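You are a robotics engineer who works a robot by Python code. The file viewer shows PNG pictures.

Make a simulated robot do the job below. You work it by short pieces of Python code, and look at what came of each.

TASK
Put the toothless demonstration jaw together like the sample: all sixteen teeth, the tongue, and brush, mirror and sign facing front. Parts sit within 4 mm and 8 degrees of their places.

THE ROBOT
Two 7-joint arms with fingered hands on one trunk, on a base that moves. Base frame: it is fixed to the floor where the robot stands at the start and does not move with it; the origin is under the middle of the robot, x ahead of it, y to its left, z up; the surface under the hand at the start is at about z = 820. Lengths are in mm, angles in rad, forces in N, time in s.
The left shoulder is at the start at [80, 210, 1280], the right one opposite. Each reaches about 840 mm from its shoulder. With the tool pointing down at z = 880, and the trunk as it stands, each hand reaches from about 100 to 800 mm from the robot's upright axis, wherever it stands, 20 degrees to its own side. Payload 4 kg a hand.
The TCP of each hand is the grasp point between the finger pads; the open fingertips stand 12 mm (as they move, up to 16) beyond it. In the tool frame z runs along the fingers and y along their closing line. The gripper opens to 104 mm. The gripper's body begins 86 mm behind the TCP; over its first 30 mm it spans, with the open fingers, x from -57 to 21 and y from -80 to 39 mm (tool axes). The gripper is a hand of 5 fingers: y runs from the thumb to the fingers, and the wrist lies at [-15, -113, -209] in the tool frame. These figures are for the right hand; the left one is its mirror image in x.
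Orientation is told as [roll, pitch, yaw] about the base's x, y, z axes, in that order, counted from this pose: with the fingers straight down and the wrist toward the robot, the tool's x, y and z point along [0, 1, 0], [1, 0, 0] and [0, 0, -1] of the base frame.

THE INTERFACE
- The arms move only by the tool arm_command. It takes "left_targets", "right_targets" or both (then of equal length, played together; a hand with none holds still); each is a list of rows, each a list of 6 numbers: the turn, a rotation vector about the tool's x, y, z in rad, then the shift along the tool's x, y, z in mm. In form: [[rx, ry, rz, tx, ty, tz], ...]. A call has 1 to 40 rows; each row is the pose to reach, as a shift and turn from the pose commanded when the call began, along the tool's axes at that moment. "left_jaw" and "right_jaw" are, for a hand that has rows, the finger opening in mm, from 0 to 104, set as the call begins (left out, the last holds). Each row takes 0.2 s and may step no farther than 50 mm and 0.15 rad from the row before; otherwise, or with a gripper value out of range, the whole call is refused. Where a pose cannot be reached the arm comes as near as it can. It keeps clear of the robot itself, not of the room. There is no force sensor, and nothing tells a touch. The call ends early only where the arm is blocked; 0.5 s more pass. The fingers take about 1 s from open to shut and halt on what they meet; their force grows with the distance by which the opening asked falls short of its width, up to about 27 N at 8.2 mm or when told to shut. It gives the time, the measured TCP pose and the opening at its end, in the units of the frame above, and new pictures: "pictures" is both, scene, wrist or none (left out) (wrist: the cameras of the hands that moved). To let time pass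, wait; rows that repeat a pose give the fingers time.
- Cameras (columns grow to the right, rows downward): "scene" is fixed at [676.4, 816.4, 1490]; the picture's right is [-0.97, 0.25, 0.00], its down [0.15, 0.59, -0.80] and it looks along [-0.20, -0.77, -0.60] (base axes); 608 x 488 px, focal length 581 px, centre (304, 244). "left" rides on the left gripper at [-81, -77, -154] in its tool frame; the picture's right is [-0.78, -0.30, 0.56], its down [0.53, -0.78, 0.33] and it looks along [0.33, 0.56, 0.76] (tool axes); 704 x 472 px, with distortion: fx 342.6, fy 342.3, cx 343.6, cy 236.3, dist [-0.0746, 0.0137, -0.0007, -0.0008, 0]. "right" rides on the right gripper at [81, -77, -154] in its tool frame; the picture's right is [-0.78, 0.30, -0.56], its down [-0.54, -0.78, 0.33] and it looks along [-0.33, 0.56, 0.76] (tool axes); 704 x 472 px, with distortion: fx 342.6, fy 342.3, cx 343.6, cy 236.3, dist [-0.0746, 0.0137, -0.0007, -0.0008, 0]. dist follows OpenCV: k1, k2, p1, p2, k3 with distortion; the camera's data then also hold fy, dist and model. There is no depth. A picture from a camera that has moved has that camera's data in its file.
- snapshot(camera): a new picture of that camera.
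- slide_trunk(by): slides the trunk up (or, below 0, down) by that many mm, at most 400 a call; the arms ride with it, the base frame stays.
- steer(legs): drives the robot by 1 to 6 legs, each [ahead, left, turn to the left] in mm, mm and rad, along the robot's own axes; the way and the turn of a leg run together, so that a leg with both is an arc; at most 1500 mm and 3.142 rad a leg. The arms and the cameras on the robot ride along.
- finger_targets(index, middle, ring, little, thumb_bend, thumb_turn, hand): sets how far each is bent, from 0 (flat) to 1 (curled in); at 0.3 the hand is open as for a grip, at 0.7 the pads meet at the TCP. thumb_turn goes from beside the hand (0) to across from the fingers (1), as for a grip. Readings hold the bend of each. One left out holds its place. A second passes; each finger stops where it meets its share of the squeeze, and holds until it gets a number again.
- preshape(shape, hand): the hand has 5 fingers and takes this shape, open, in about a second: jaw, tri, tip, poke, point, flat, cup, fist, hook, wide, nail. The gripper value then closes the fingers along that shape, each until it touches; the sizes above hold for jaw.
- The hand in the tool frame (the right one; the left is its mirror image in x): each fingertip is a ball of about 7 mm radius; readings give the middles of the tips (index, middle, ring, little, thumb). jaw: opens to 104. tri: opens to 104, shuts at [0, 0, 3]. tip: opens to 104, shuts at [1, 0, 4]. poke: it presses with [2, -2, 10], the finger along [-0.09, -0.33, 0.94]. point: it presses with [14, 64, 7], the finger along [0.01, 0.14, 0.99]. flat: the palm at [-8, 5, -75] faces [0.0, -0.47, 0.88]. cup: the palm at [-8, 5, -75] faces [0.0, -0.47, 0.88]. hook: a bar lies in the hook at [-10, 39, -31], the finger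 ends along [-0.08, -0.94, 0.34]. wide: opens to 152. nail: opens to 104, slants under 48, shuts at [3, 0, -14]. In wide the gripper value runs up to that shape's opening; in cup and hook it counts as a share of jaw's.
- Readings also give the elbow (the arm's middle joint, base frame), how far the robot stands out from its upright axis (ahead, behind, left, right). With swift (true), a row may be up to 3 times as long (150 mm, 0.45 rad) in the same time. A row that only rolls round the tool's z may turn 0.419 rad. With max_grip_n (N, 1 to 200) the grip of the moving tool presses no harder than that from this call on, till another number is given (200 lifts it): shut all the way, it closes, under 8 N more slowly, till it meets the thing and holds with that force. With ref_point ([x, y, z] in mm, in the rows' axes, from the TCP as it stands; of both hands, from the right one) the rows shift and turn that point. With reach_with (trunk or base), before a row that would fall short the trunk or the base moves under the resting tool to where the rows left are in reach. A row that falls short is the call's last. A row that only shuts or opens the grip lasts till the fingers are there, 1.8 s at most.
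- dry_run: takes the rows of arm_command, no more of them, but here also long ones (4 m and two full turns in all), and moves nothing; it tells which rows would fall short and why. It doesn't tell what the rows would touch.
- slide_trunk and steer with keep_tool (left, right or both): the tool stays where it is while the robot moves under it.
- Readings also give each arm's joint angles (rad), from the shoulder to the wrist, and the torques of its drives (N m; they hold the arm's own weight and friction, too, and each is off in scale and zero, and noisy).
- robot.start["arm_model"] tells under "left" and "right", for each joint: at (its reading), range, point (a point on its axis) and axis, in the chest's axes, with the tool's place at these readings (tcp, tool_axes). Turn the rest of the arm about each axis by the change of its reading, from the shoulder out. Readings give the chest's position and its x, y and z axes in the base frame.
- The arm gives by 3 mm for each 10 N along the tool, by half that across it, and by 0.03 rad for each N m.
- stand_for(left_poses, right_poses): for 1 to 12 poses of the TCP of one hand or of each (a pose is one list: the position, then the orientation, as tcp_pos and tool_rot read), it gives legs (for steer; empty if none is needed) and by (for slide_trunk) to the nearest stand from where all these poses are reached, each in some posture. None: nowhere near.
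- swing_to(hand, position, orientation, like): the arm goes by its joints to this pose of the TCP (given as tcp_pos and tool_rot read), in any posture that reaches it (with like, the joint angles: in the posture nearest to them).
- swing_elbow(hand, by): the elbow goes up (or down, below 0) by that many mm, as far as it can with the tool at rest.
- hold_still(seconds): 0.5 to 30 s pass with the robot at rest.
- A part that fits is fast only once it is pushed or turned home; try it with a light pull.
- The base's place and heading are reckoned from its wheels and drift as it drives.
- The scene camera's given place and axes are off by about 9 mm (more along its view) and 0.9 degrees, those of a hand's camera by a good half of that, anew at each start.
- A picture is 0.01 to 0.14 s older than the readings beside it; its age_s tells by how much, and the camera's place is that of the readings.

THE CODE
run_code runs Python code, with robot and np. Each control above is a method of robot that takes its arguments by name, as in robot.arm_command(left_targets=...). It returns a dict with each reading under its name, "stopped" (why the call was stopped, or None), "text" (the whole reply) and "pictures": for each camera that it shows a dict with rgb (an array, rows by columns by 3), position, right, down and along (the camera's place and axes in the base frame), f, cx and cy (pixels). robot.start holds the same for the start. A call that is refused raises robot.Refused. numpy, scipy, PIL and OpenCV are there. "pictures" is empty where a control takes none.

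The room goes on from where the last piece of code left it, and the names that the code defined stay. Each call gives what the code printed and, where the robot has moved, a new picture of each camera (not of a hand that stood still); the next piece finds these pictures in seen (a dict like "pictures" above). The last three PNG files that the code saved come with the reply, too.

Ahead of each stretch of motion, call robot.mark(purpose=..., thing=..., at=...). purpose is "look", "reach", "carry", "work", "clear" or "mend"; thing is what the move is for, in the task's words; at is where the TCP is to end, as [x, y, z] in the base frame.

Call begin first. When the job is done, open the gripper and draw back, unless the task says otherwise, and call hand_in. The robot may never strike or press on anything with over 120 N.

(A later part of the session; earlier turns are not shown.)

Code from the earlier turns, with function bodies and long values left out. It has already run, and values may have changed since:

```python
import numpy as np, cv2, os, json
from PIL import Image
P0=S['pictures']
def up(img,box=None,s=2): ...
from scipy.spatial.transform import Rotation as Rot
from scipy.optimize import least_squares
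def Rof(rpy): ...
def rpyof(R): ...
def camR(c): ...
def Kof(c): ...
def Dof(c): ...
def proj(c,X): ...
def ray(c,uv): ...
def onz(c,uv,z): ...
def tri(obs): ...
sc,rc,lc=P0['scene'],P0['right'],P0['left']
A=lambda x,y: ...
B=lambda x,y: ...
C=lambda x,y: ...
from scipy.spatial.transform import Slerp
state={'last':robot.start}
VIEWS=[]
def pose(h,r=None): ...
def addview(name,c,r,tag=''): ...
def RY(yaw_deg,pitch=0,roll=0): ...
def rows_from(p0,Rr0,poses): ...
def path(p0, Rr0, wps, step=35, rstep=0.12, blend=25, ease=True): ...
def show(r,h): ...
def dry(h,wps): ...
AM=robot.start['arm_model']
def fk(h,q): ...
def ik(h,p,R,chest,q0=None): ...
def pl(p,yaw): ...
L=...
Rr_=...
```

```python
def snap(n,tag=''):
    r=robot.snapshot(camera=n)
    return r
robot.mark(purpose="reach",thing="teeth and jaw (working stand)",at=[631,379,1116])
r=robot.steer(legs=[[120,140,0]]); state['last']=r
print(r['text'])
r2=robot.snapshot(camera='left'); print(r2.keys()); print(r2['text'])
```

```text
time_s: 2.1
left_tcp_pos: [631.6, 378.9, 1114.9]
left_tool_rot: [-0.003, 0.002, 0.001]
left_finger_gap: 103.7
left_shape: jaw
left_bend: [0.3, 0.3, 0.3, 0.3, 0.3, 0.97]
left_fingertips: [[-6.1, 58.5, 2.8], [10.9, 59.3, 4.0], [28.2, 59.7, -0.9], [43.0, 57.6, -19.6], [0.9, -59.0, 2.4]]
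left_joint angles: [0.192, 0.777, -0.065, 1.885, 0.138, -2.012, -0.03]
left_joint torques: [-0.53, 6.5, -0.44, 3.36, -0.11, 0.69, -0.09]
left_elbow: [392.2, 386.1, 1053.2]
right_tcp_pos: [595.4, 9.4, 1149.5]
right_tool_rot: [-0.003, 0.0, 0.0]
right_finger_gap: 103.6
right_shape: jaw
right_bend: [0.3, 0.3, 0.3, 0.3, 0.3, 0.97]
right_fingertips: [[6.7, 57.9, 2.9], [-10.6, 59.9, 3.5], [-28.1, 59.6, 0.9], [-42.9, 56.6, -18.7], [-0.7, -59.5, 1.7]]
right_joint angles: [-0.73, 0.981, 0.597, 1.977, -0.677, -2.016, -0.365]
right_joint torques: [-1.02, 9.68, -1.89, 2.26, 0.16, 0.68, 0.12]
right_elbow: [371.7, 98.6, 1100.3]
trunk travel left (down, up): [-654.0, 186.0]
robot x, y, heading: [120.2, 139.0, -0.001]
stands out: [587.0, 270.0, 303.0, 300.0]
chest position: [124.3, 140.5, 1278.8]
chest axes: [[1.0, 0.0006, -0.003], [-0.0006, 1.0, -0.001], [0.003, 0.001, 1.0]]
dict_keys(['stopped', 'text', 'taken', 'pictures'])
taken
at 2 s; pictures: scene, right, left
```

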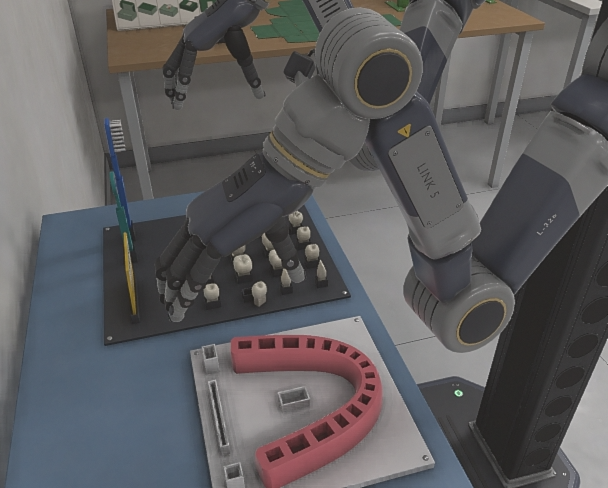

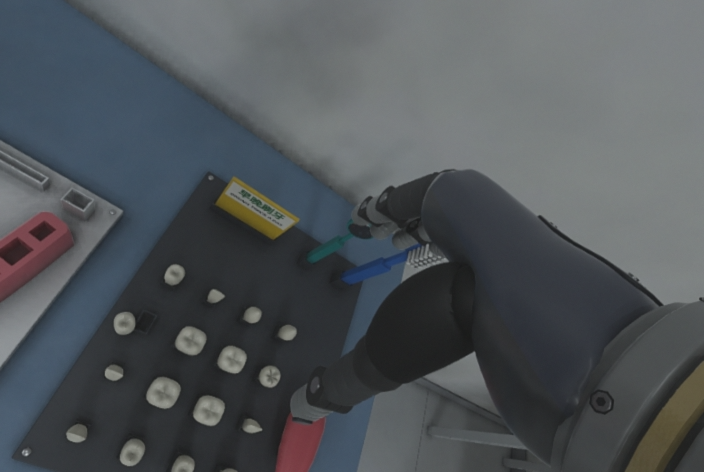

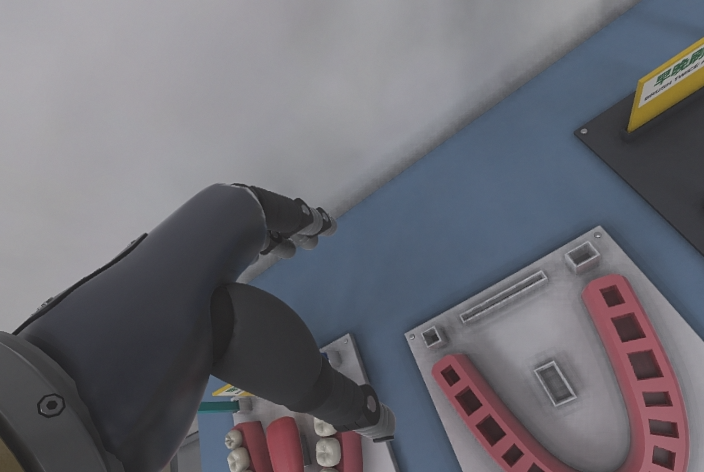

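```python
for n in ('right','left'): addview(n,seen[n],state['last'],'stand')
def nominal_he(v):
    Rc=v['R'].T@camR(v['c']); tc=v['R'].T@(v['c']['position']-v['p']); return Rc,tc
HE={}
for v in VIEWS:
    if v['cam']!='scene':
        Rc,tc=nominal_he(v); print(v['cam'],tc,Rot.from_matrix(Rc).as_rotvec()*57.3); HE[v['cam']]=(Rc,tc)
HE0=dict(HE)
def mkcam(h,p,R,he=None):
    Rc,tc=(he or HE)[h]; M=R@Rc
    c=dict(P0[h]); c.update(position=np.array(p)+R@tc,right=M[:,0],down=M[:,1],along=M[:,2]); return c
def simview(h,p,R):
    c=mkcam(h,p,R); im=P0[h]['rgb'].copy()
    for dy in (0,352):
        arch=[(612,230+dy,890),(550,243+dy,890),(495,265+dy,890),(462,322+dy,890),(495,380+dy,890),(550,401+dy,890),(612,414+dy,890)]
        cv2.polylines(im,[proj(c,arch).astype(np.int32)],False,(255,255,0),2)
        for y in (231,414): cv2.polylines(im,[proj(c,[(665,y+dy,840),(665,y+dy,1050)]).astype(np.int32)],False,(0,255,255),1)
    return im
ims=[simview('left',(450,700,1010),RY(45)),simview('left',(440,740,980),RY(50)),simview('left',(400,720,990),RY(35)),simview('left',(480,440,1030),RY(15))]
Image.fromarray(np.vstack([np.hstack(ims[:2]),np.hstack(ims[2:])])).save('a.png')
```

```text
right [  82.05  -76.5  -154.78] [-38.64  38.36 143.62]
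left [ -80.48  -78.39 -153.16] [ -38.66  -38.46 -143.46]
right [  80.34  -75.9  -153.84] [-38.28  38.25 143.67]
left [ -79.09  -77.19 -154.71] [ -38.59  -38.49 -143.63]
code7:17: RuntimeWarning: invalid value encountered in cast
  cv2.polylines(im,[proj(c,arch).astype(np.int32)],False,(255,255,0),2)
code7:18: RuntimeWarning: invalid value encountered in cast
  for y in (231,414): cv2.polylines(im,[proj(c,[(665,y+dy,840),(665,y+dy,1050)]).astype(np.int32)],False,(0,255,255),1)
at 2 s; pictures: a.png
```

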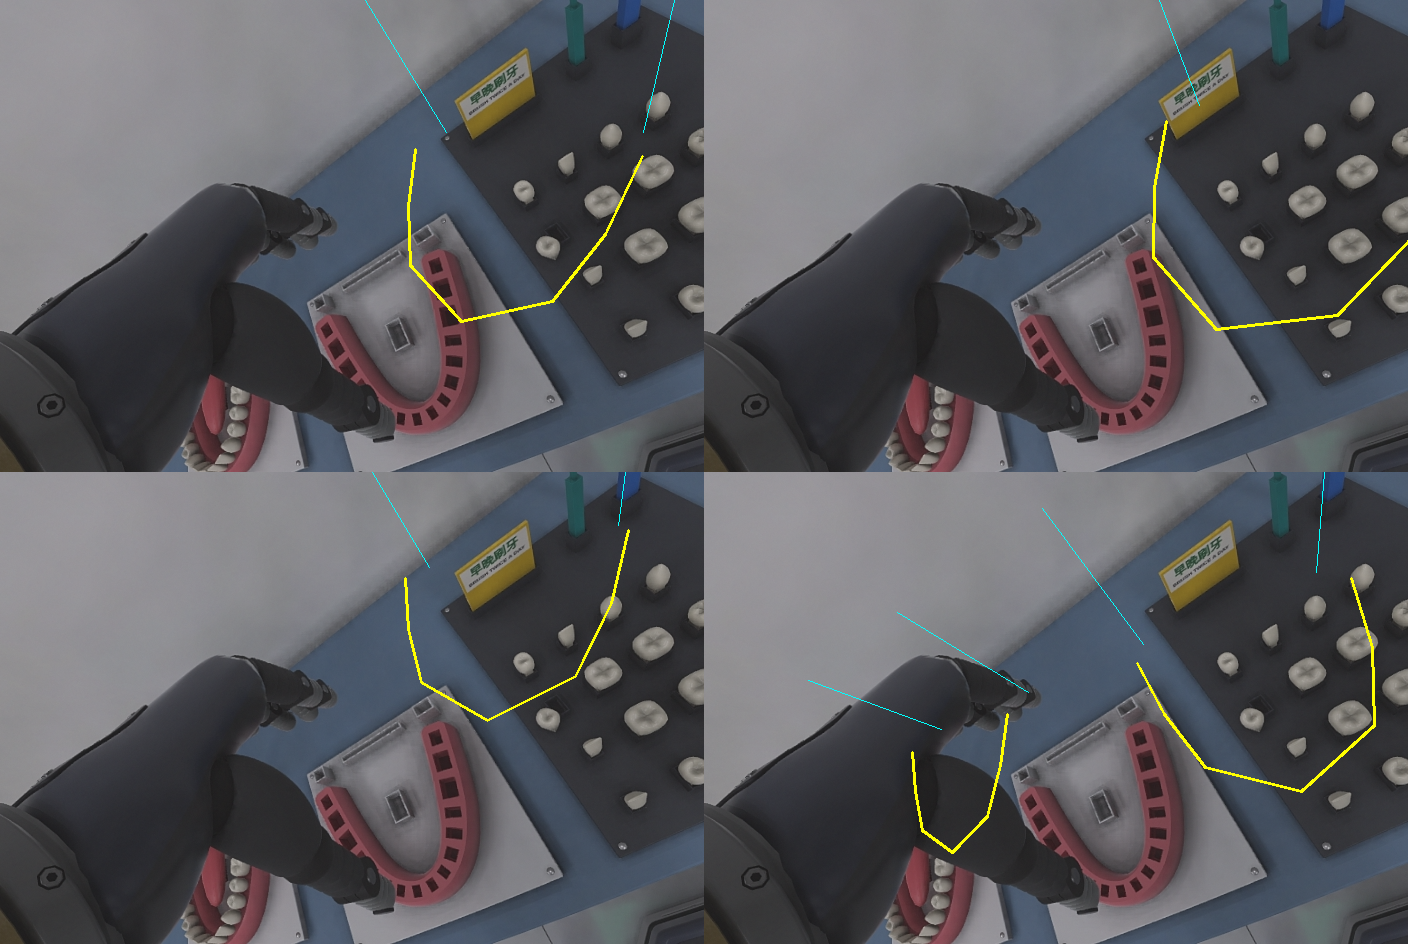

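```python
CMD={h:pose(h) for h in ('left','right')}
LOG=[]
def grab(h,r,tag=''):
    c=robot.snapshot(camera=h)['pictures'][h]
    return addview(h,c,r,tag)
def go(h,wps,jaw=None,tag='',step=35,rstep=0.12,blend=25,ease=True,extra=0,pic=True,**kw):
    p0,Rr=CMD[h]
    poses=path(p0,Rr,wps,step,rstep,blend,ease); poses+= [poses[-1]]*extra
    a={h+'_targets':rows_from(p0,Rr,poses)}
    if jaw is not None: a[h+'_jaw']=jaw
    r=robot.arm_command(**a,**kw); state['last']=r
    CMD[h]=poses[-1]
    p,R=pose(h,r); e=p-CMD[h][0]; er=np.degrees(Rot.from_matrix(R@CMD[h][1].T).as_rotvec())
    show(r,h); print('   rows',len(poses),'meas-cmd',e,er)
    LOG.append((h,CMD[h],r))
    if r['stopped']: print(r['text'])
    if pic: 
        v=grab(h,r,tag); v['cmd']=CMD[h]; print('   view',v['id']); return v
robot.mark(purpose="look",thing="sample jaw",at=[450,700,1000])
r=robot.preshape(shape='tip',hand='left'); state['last']=r
print(r['left_fingertips'],r['left_bend'],r['left_finger_gap'],r['left_tcp_pos'],r['left_tool_rot'])
CMD['left']=(np.array([631.4,378.8,1115.2]),Rof([-0.002,0.002,0.001]))
v=go('left',[((490,440,1020),RY(15))],tag='jaw on way')
up(v['c']['rgb'],None,2).save('a.png')
```

```text
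[[-0.7, 57.9, 2.4], [9.2, -4.8, -45.8], [25.1, -7.5, -53.0], [37.2, -9.5, -56.0], [0.9, -59.0, 2.4]] [0.31, 0.92, 0.94, 0.93, 0.3, 0.97] 97.7 [630.7, 379.8, 1117.0] [-0.003, 0.002, 0.001]
t 5.9 left pos [489.3, 440.3, 1021.7] rot [-0.11 -0.23 14.84] gap 97.7 stopped None
   rows 8 meas-cmd [-0.7  0.3  1.7] [-0.05 -0.25 -0.16]
   view 5
at 6 s; pictures: scene, left, a.png
```

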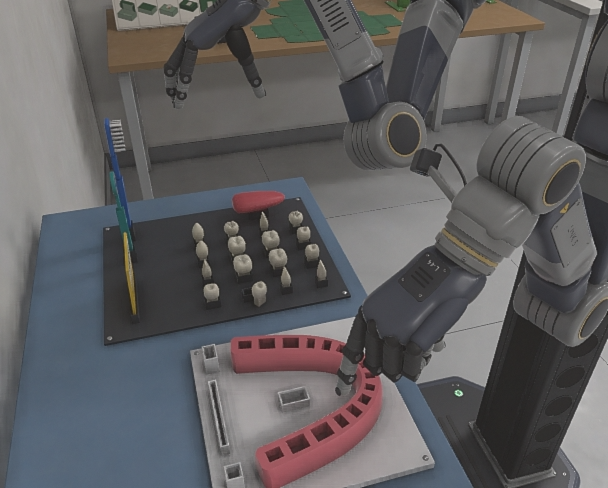

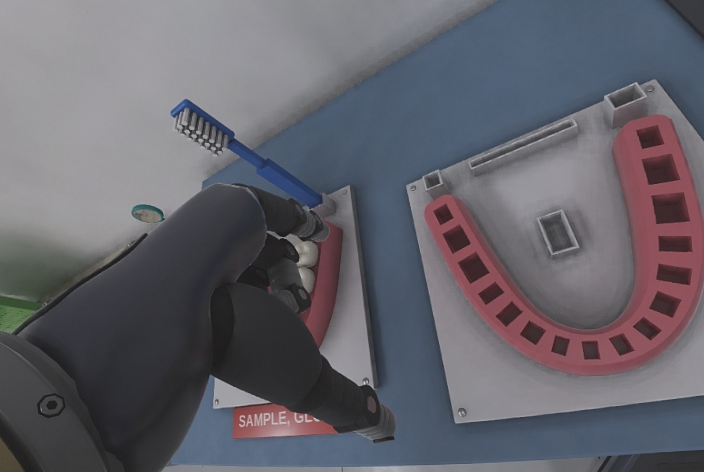

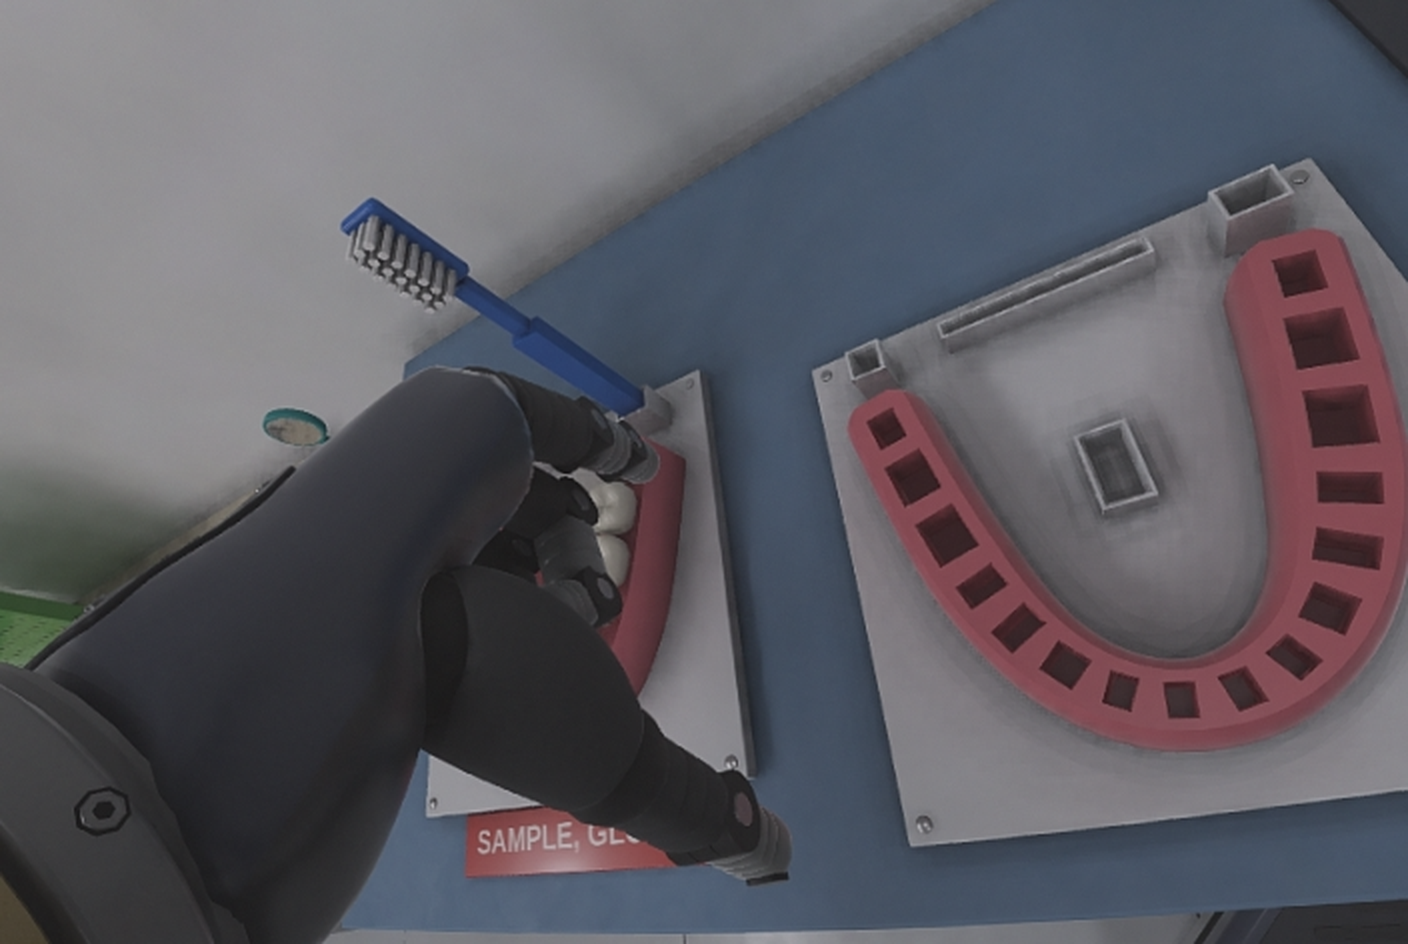

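```python
v=go('left',[((450,700,1000),RY(45))],tag='sample')
up(v['c']['rgb'],(340,0,704,400),3.5).save('a.png')
```

```text
t 10.4 left pos [449.0, 702.0, 1000.3] rot [ 0.06  0.11 44.98] gap 97.7 stopped None
   rows 10 meas-cmd [-1.   2.   0.3] [-0.04  0.12 -0.02]
   view 6
at 10 s; pictures: scene, left, a.png
```

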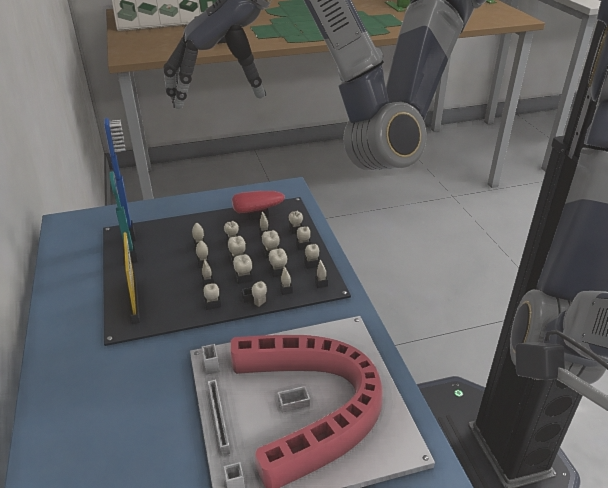

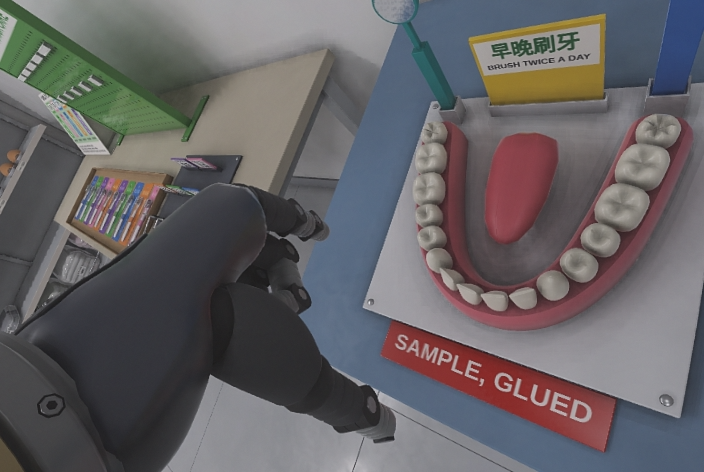

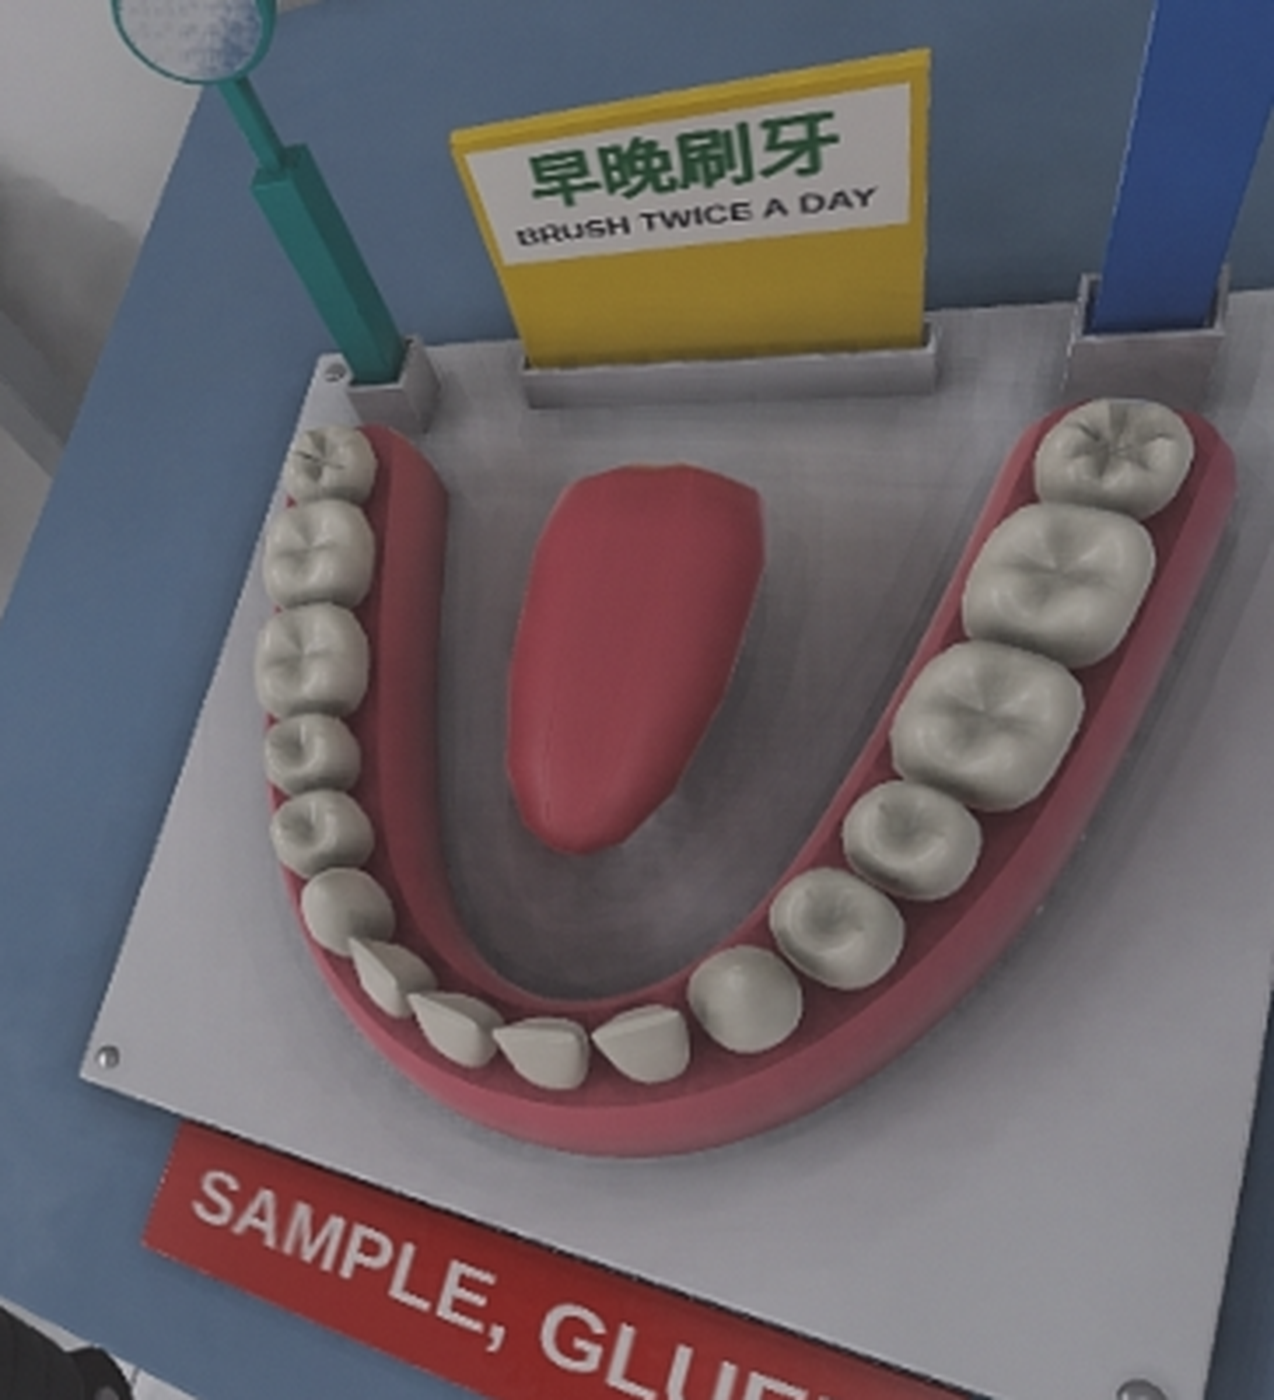

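```python
for v in VIEWS:
    if v['cam']=='left':
        Rc,tc=nominal_he(v); print(v['id'],tc,Rot.from_matrix(Rc).as_rotvec()*57.3)
VIEWS[0]['c2']=seen['scene']
def rect(c,x0,x1,y0,y1,z,s=4):
    # top view: picture up = +x, picture left = +y
    xs=x1-(np.arange(int((x1-x0)*s))+.5)/s; ys=y1-(np.arange(int((y1-y0)*s))+.5)/s
    X,Y=np.meshgrid(xs,ys,indexing='ij')
    uv=proj(c,np.c_[X.ravel(),Y.ravel(),np.full(X.size,z)]).astype(np.float32)
    return cv2.remap(c['rgb'],uv[:,0].reshape(X.shape),uv[:,1].reshape(X.shape),cv2.INTER_CUBIC)
s5=np.array([(1299,272),(1320,340),(1343,414),(1350,487),(1347,549),(1330,609),(1291,657),(1241,688),(1182,700),(1120,692),(1066,665),(1018,628),(981,587),(947,537),(911,478),(884,428)])/2-.5
s2=np.array([C(*p) for p in [(714,663),(731,722),(749,790),(757,850),(760,903),(752,955),(734,999),(704,1031),(668,1047),(628,1046)]])
s0=np.array([A(*p) for p in [(555,734),(620,731),(691,728),(752,729),(800,734),(846,746),(884,766),(914,792),(929,824),(929,860),(913,898),(882,932),(844,963),(787,996),(713,1031),(643,1061)]])
for i in range(10): print(i,tri([(VIEWS[5]['c'],s5[i]),(VIEWS[2]['c'],s2[i])]))
for i in range(16): print(i,tri([(VIEWS[5]['c'],s5[i]),(VIEWS[0]['c'],s0[i])]))
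Image.fromarray(rect(VIEWS[5]['c'],420,700,190,460,868,4.5)).save('a.png')
up(VIEWS[4]['c']['rgb'],(390,200,704,472),4).save('b.png')
up(VIEWS[3]['c']['rgb'],(0,130,400,472),3.5).save('c.png')
```

```text
2 [ -80.48  -78.39 -153.16] [ -38.66  -38.46 -143.46]
4 [ -79.09  -77.19 -154.71] [ -38.59  -38.49 -143.63]
5 [ -82.44  -77.52 -154.65] [ -38.48  -38.45 -143.64]
6 [ -79.5   -77.92 -153.52] [ -38.55  -38.52 -143.53]
0 (array([606.19, 230.69, 868.  ]), [array([-1.2, -1.7]), array([1., 1.])])
1 (array([574.98, 236.96, 867.87]), [array([-1.4, -2.1]), array([1.1, 1.3])])
2 (array([541.8 , 243.84, 870.74]), [array([-1. , -1.5]), array([0.7, 0.9])])
3 (array([515.59, 253.04, 870.58]), [array([-1.4, -2.3]), array([1. , 1.4])])
4 (array([494.71, 262.56, 870.33]), [array([-1.3, -2.3]), array([0.9, 1.4])])
5 (array([476.21, 275.44, 872.12]), [array([-1.3, -2.7]), array([0.9, 1.7])])
6 (array([463.29, 291.71, 870.56]), [array([-1.1, -2.4]), array([0.7, 1.5])])
7 (array([456.14, 309.74, 872.39]), [array([-1. , -2.4]), array([0.7, 1.5])])
8 (array([455.73, 328.63, 872.2 ]), [array([-0.9, -2.5]), array([0.7, 1.6])])
9 (array([462.42, 347.46, 871.2 ]), [array([-0.9, -2.6]), array([0.7, 1.7])])
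0 (array([614.32, 223.34, 854.19]), [array([ 1.7, -3.3]), array([1.4, 1.4])])
1 (array([582.33, 229.21, 853.47]), [array([ 2.1, -4.3]), array([1.8, 1.6])])
2 (array([548.41, 236.51, 855.03]), [array([ 1.8, -3.8]), array([1.7, 1.3])])
3 (array([519.76, 246.99, 857.75]), [array([ 1.8, -4.3]), array([1.9, 1.2])])
4 (array([497.99, 257.44, 859.49]), [array([ 1.8, -4.7]), array([2.2, 1.2])])
5 (array([478.74, 270.86, 860.44]), [array([ 1.5, -4.7]), array([2.2, 1. ])])
6 (array([465.29, 288.46, 861.93]), [array([ 1.2, -4.7]), array([2.3, 0.8])])
7 (array([457.46, 307.38, 862.85]), [array([ 0.8, -3.7]), array([1.9, 0.5])])
8 (array([456.92, 326.94, 862.66]), [array([ 0.8, -3.6]), array([1.9, 0.5])])
9 (array([463.66, 346.33, 862.4 ]), [array([ 0.8, -3.5]), array([2. , 0.5])])
10 (array([477.24, 362.62, 860.21]), [array([ 0.6, -2.7]), array([1.6, 0.4])])
11 (array([496.01, 376.49, 860.03]), [array([ 0.7, -2.7]), array([1.8, 0.5])])
12 (array([516.83, 386.96, 859.2 ]), [array([ 0.6, -2.2]), array([1.5, 0.5])])
13 (array([544.33, 395.82, 857.4 ]), [array([ 0.7, -2.3]), array([1.7, 0.7])])
14 (array([578.63, 405.02, 857.97]), [array([ 0.7, -2.3]), array([1.7, 0.8])])
15 (array([609.84, 411.91, 858.68]), [array([ 0.6, -2. ]), array([1.5, 0.9])])
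at 10 s; pictures: a.png, b.png, c.png
```

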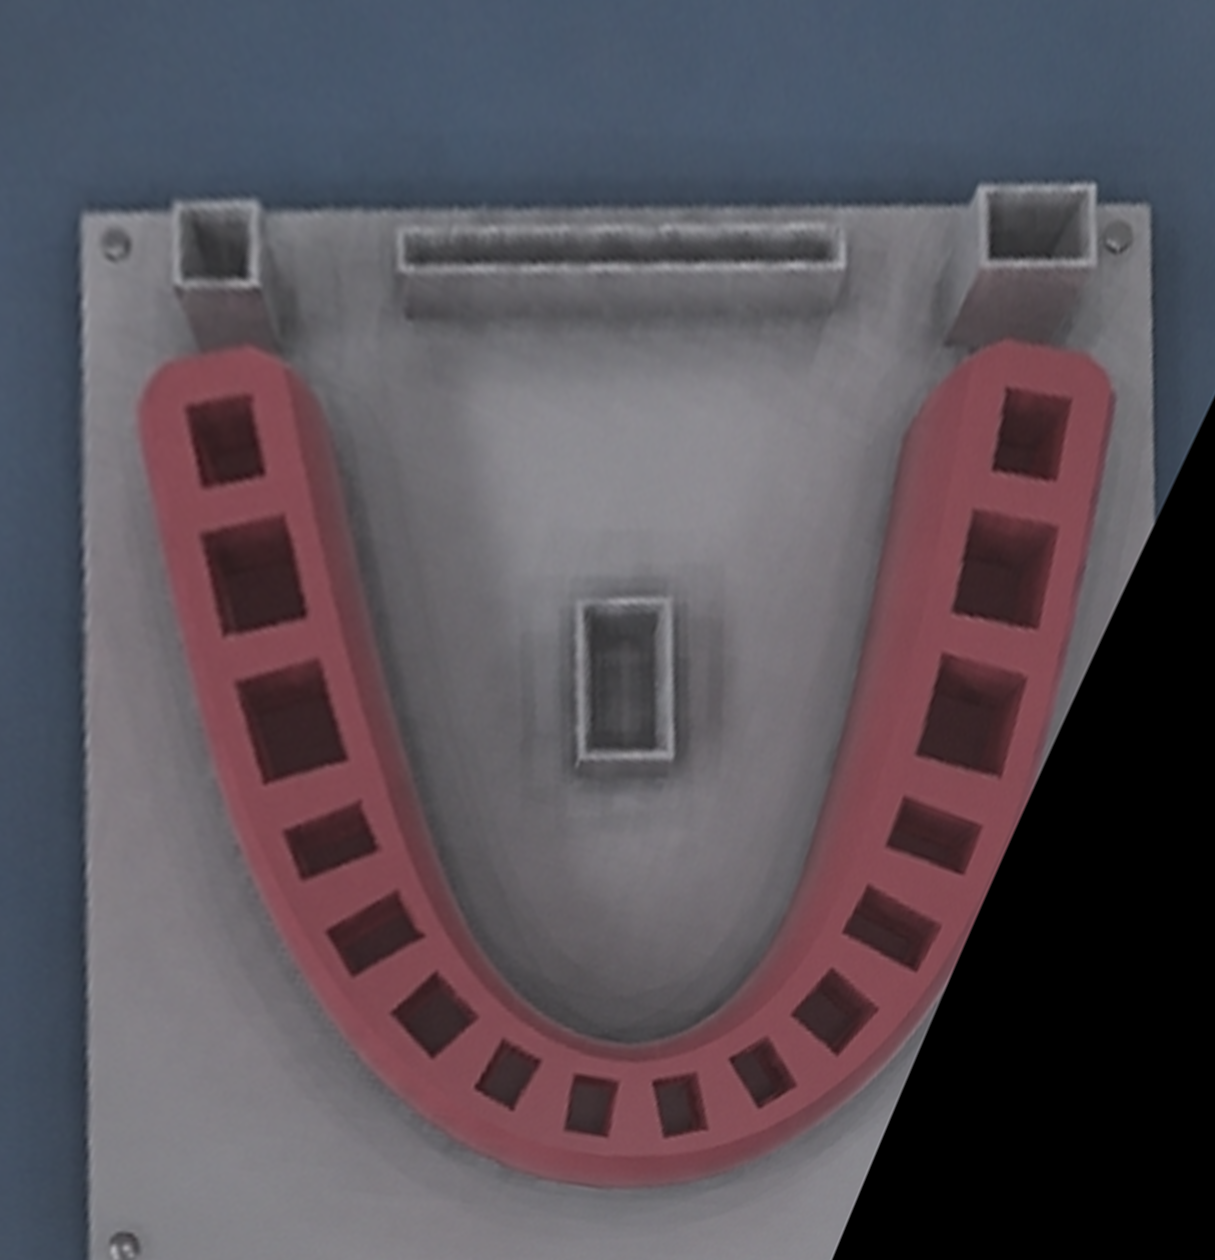

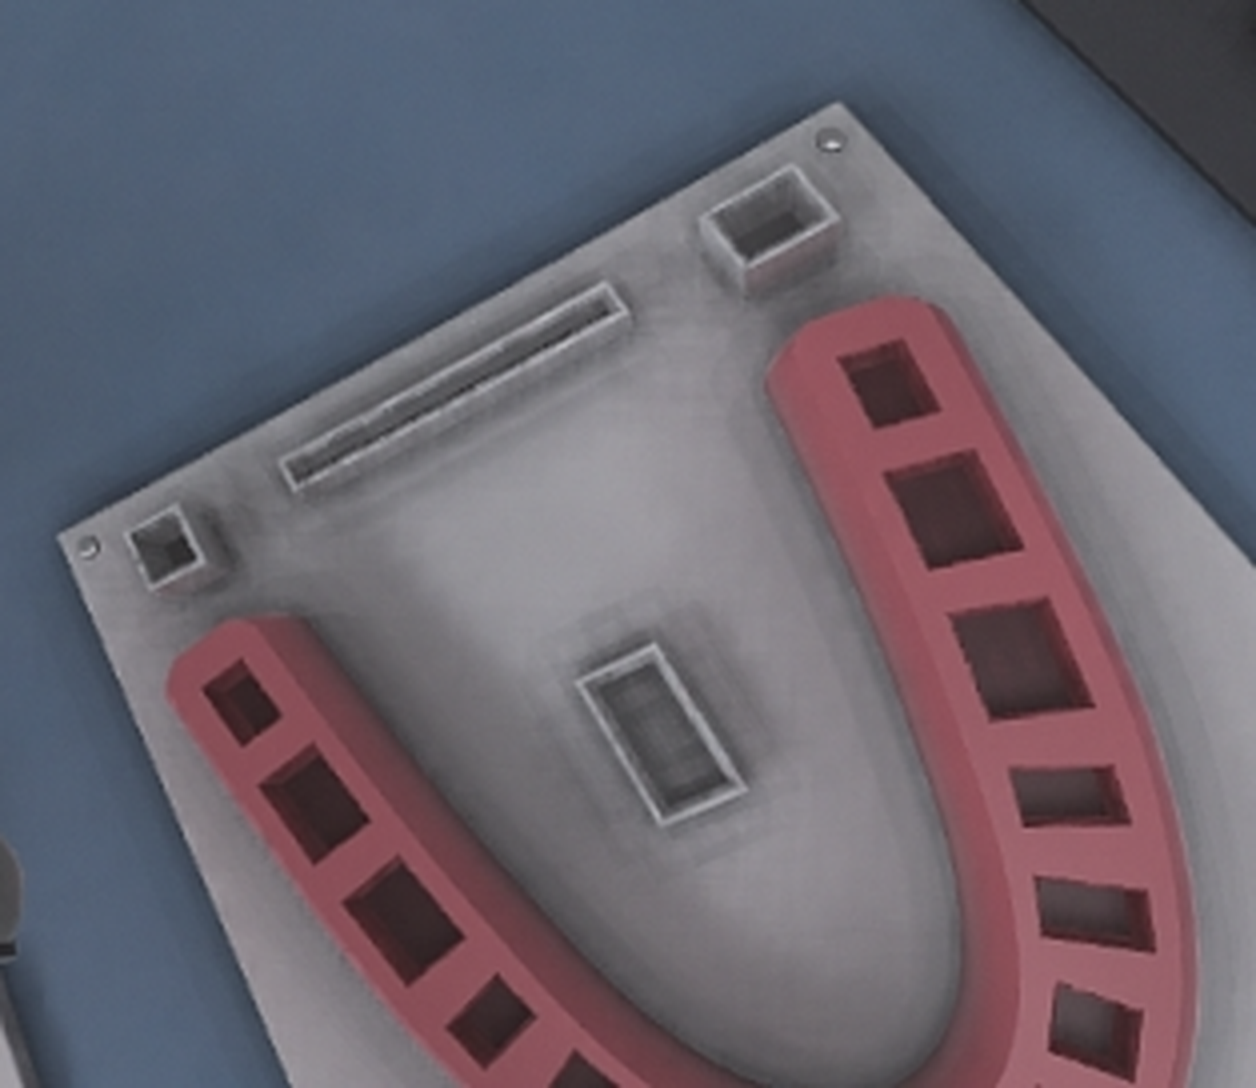

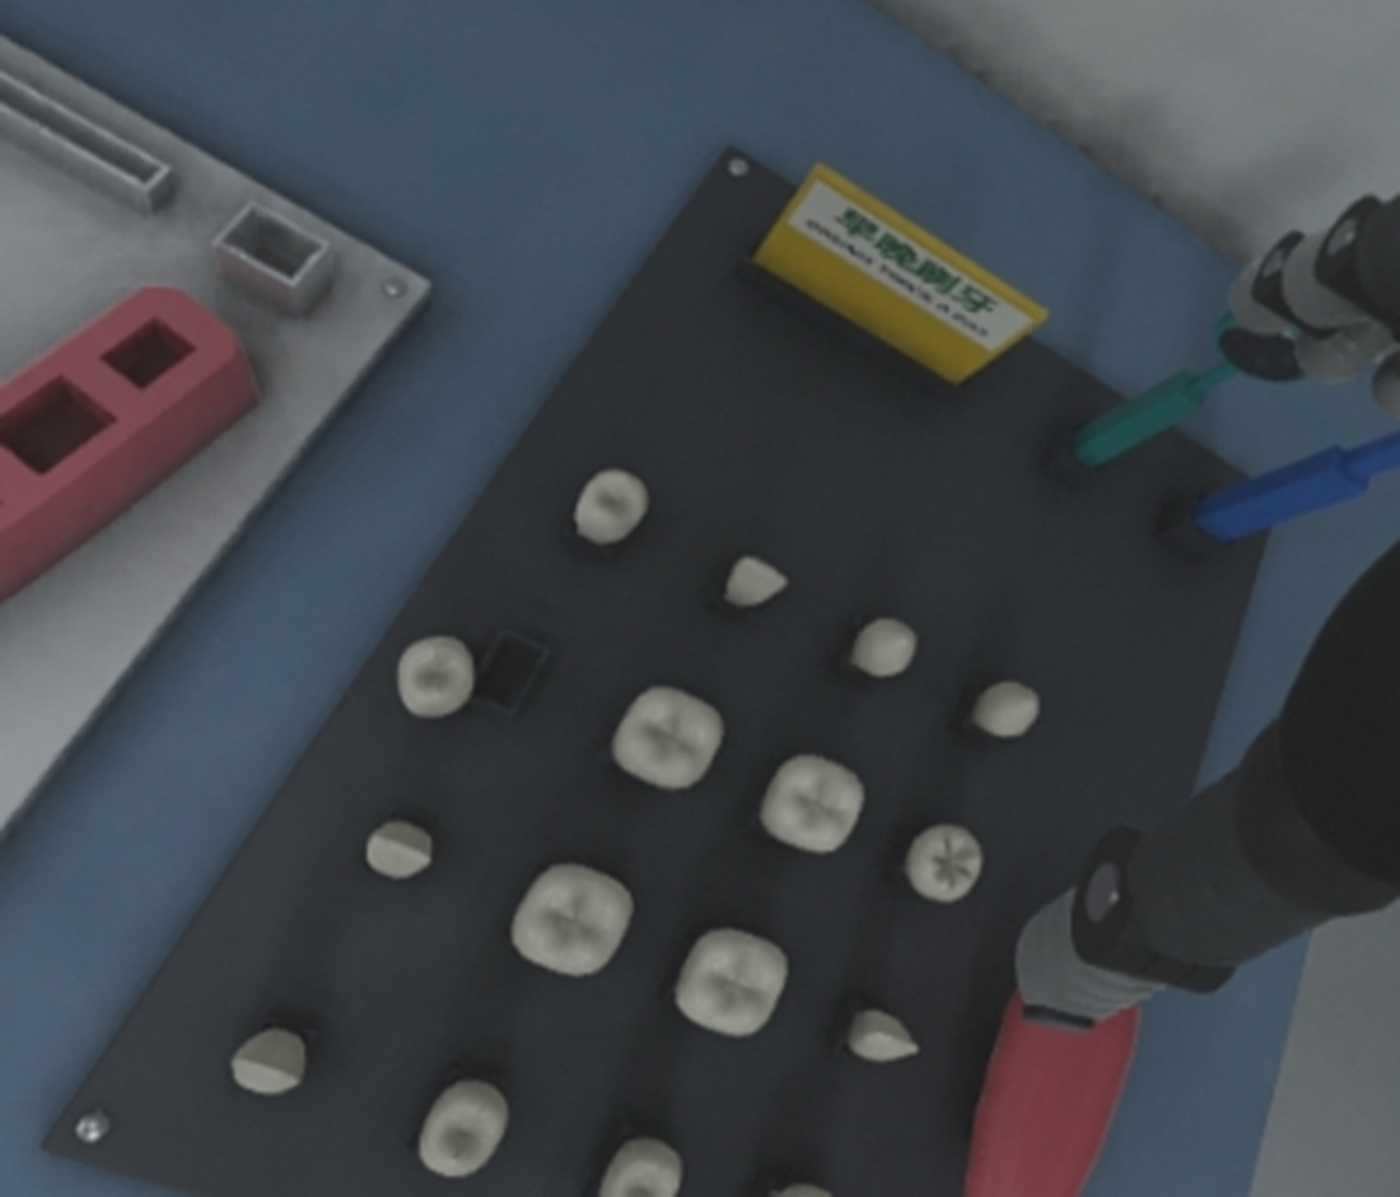

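```python
D4=lambda x,y:(390+x/4-.5,200+y/4-.5)
D3=lambda x,y:(x/3.5-.5,130+y/3.5-.5)
D5=lambda x,y:(x/2-.5,y/2-.5)
SN=['R8','R7','R6','R5','R4','R3','R2','R1','L1','L2','L3','L4','L5','L6','L7','L8']
OBS=[]
for i,n in enumerate(SN):
    OBS+= [(5,n,s5[i]),(0,n,s0[i])]
    if i<10: OBS.append((2,n,s2[i]))
OBS+=[(2,'L8',C(441,825)),(2,'L7',C(464,872))]
for n,p in dict(R8=(889,383),R7=(953,510),R6=(1021,660),R5=(1069,796),R4=(1095,914),R3=(1096,1030),L8=(241,702),L7=(314,803),L6=(403,920),L5=(490,1021),jFR=(831,140),jFL=(88,546)).items(): OBS.append((4,n,D4(*p)))
for n,p in dict(jFR=(1300,177),jFL=(826,375),jNL=(924,824)).items(): OBS.append((5,n,D5(*p)))
for n,p in dict(R8=(148,353),R7=(52,424),jFR=(394,289),tFL=(738,166),tNL=(92,1127),sTL=(820,164),sTR=(1048,313)).items(): OBS.append((3,n,D3(*p)))
for n,p in dict(tFL=(149,714),tFR=(142,386),tNR=(714,297),tNL=(853,577),jFR=(409,760),jNR=(891,659),jNL=(1097,1074)).items(): OBS.append((0,n,A(*p)))
for n,p in dict(tFL=(518,138),tFR=(966,456),tNR=(687,1079),jFR=(220,176),sTL=(558,73),sTR=(748,211)).items(): OBS.append((1,n,B(*p)))
for n,p in dict(tFL=(742,345),tNL=(1181,936),jFR=(734,552),jNR=(1001,997),jFL=(404,762),sTL=(764,252),sTR=(942,122)).items(): OBS.append((2,n,C(*p)))
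OBS.append((4,'tFL',(583.7,131)))
names=sorted(set(o[1] for o in OBS))
X0={n:tri([(VIEWS[i]['c'],uv) for i,m,uv in OBS if m==n])[0] for n in names}
def setcam(c,Rw,t):
    d=dict(c); d.update(position=t,right=Rw[:,0],down=Rw[:,1],along=Rw[:,2]); return d
def expR(w): return Rot.from_rotvec(w).as_matrix()
NOM={'left':(Rot.from_rotvec(np.array([-38.57,-38.48,-143.57])/57.3).as_matrix(),np.array([-81,-77,-154.])),
     'right':(Rot.from_rotvec(np.array([-38.57,38.48,143.57])/57.3).as_matrix(),np.array([81,-77,-154.]))}
def toolfromcam(h,c):
    Rc,tc=NOM[h]; R=camR(c)@Rc.T; return c['position']-R@tc,R
def prior_pose(v):
    p2,R2=toolfromcam(v['cam'],v['c'])
    return (v['p']+p2)/2,Rot.from_matrix([v['R'],R2]).mean().as_matrix()
vids=[0,1,2,3,4,5]
def unpack(x):
    k=0; cams={}; pr=[]
    he={}
    for h in ('left','right'):
        d=x[k:k+6]; k+=6; he[h]=(expR(d[3:]/1000)@NOM[h][0],NOM[h][1]+d[:3]); pr+=list(d[:3]/3)+list(d[3:]/6)
    b=x[k:k+3]; k+=3; pr+=[b[0]/4,b[1]/4,b[2]/8]
    for i in vids:
        v=VIEWS[i]; d=x[k:k+6]; k+=6
        if v['cam']=='scene':
            cams[i]=setcam(v['c'],expR(d[3:]/1000)@camR(v['c']),v['c']['position']+d[:3]); pr+=list(d[:3]/9)+list(d[3:]/12)
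        else:
            p,R=prior_pose(v); p=p+d[:3]; R=expR(d[3:]/1000)@R; pr+=list(d[:3]/.6)+list(d[3:]/2)
            if v['tag']=='start': Z=expR([0,0,b[2]/1000]); p=Z@p+[b[0],b[1],0]; R=Z@R
            cams[i]=setcam(v['c'],R@he[v['cam']][0],p+R@he[v['cam']][1])
    X={n:x[k+3*j:k+3*j+3] for j,n in enumerate(names)}
    return cams,he,b,X,pr
def res(x):
    cams,he,b,X,pr=unpack(x)
    r=[(proj(cams[i],X[n])[0]-uv)/.4 for i,n,uv in OBS]
    fl=[]
    for grp in (SN,['jFR','jFL','jNR','jNL'],['tFL','tFR','tNL','tNR'],['sTL','sTR']):
        z=np.array([X[n][2] for n in grp]); fl+=list((z-z.mean())/.2)
    return np.r_[np.ravel(r),pr,fl]
x0=np.r_[np.zeros(15+6*len(vids)),np.ravel([X0[n] for n in names])]
s=least_squares(res,x0,loss='soft_l1')
cams,he,b,X,pr=unpack(s.x)
print('he',s.x[:12],'base',b); print(s.x[15:15+36].reshape(-1,6))
for n in names: print(n,X[n])
print('rms',np.sqrt(np.mean((res(s.x)[:2*len(OBS)]*.4)**2)))
CAM=dict(cams); HE=dict(he)
```

```text
he [ -1.4    3.46  -1.02  -4.16  -2.5  -11.4    1.39  -4.34   0.17   3.98   2.52   2.56] base [-2.15 -2.39  0.3 ]
[[ -2.24  -3.72 -11.87  -3.57  -4.45  -6.34]
 [ -0.2    0.02   0.02   0.07   0.3    0.22]
 [  0.15  -0.07   0.08  -1.08  -1.05   0.78]
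 [  0.09   0.03  -0.03   0.1   -0.1   -0.45]
 [ -0.11   0.09   0.19  -0.29   0.14   0.2 ]
 [  0.07  -0.06  -0.23   0.93   0.94  -0.21]]
L1 [460.03 328.52 860.87]
L2 [466.68 347.92 860.85]
L3 [480.24 364.43 860.8 ]
L4 [498.8  378.49 860.82]
L5 [519.59 389.03 860.8 ]
L6 [546.65 398.2  860.76]
L7 [580.16 407.32 860.87]
L8 [611.23 414.16 860.94]
R1 [460.68 308.97 860.89]
R2 [468.28 290.41 860.84]
R3 [481.87 273.49 860.87]
R4 [500.88 260.7  860.87]
R5 [522.42 251.19 860.89]
R6 [549.86 242.31 860.84]
R7 [583.4  235.59 860.73]
R8 [614.79 229.84 860.87]
jFL [679.63 450.38 826.52]
jFR [683.84 196.32 826.48]
jNL [425.54 445.04 826.5 ]
jNR [430.4  191.   826.54]
sTL [767.31  97.01 924.52]
sTR [768.63  -2.72 924.53]
tFL [811.12 125.76 821.33]
tFR [ 816.93 -178.58  821.27]
tNL [426.47 117.8  821.28]
tNR [ 432.56 -186.2   821.29]
rms 0.24723401827744515
at 10 s; pictures: none, as the robot has not moved
```

```python
robot.mark(purpose="reach",thing="wisdom tooth",at=[584,-85,855])
r=robot.preshape(shape='tip',hand='right'); state['last']=r
print(r['right_fingertips'],r['right_finger_gap'],r['right_tcp_pos'],r['right_tool_rot'])
pp,RR=prior_pose(VIEWS[3]); pp=(2*pp+np.array(r['right_tcp_pos']))/3
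CMD['right']=(pp,Rof([-0.003,0.0,0.0])); print(pp)
v=go('right',[((560,-80,1000),RY(1))],jaw=60,tag='tray high')
print(state['last']['right_fingertips'])
up(v['c']['rgb'],None,2).save('a.png')
```

```text
[[-0.4, 58.2, 2.1], [-9.2, -3.6, -46.5], [-24.9, -6.5, -51.0], [-36.7, -8.8, -55.1], [-0.7, -59.5, 1.7]] 97.8 [595.7, 8.9, 1148.4] [-0.003, 0.0, 0.0]
[ 595.68    9.17 1148.9 ]
t 14.1 right pos [559.4, -81.7, 999.4] rot [-0.06  0.34  1.09] gap 60.9 stopped None
   rows 8 meas-cmd [-0.6 -1.7 -0.6] [-0.06  0.34  0.09]
   view 7
[[0.2, 36.3, 3.6], [-8.7, -3.8, -48.0], [-25.3, -7.0, -55.0], [-36.6, -7.4, -62.2], [-0.3, -37.9, 3.4]]
at 14 s; pictures: scene, right, a.png
```

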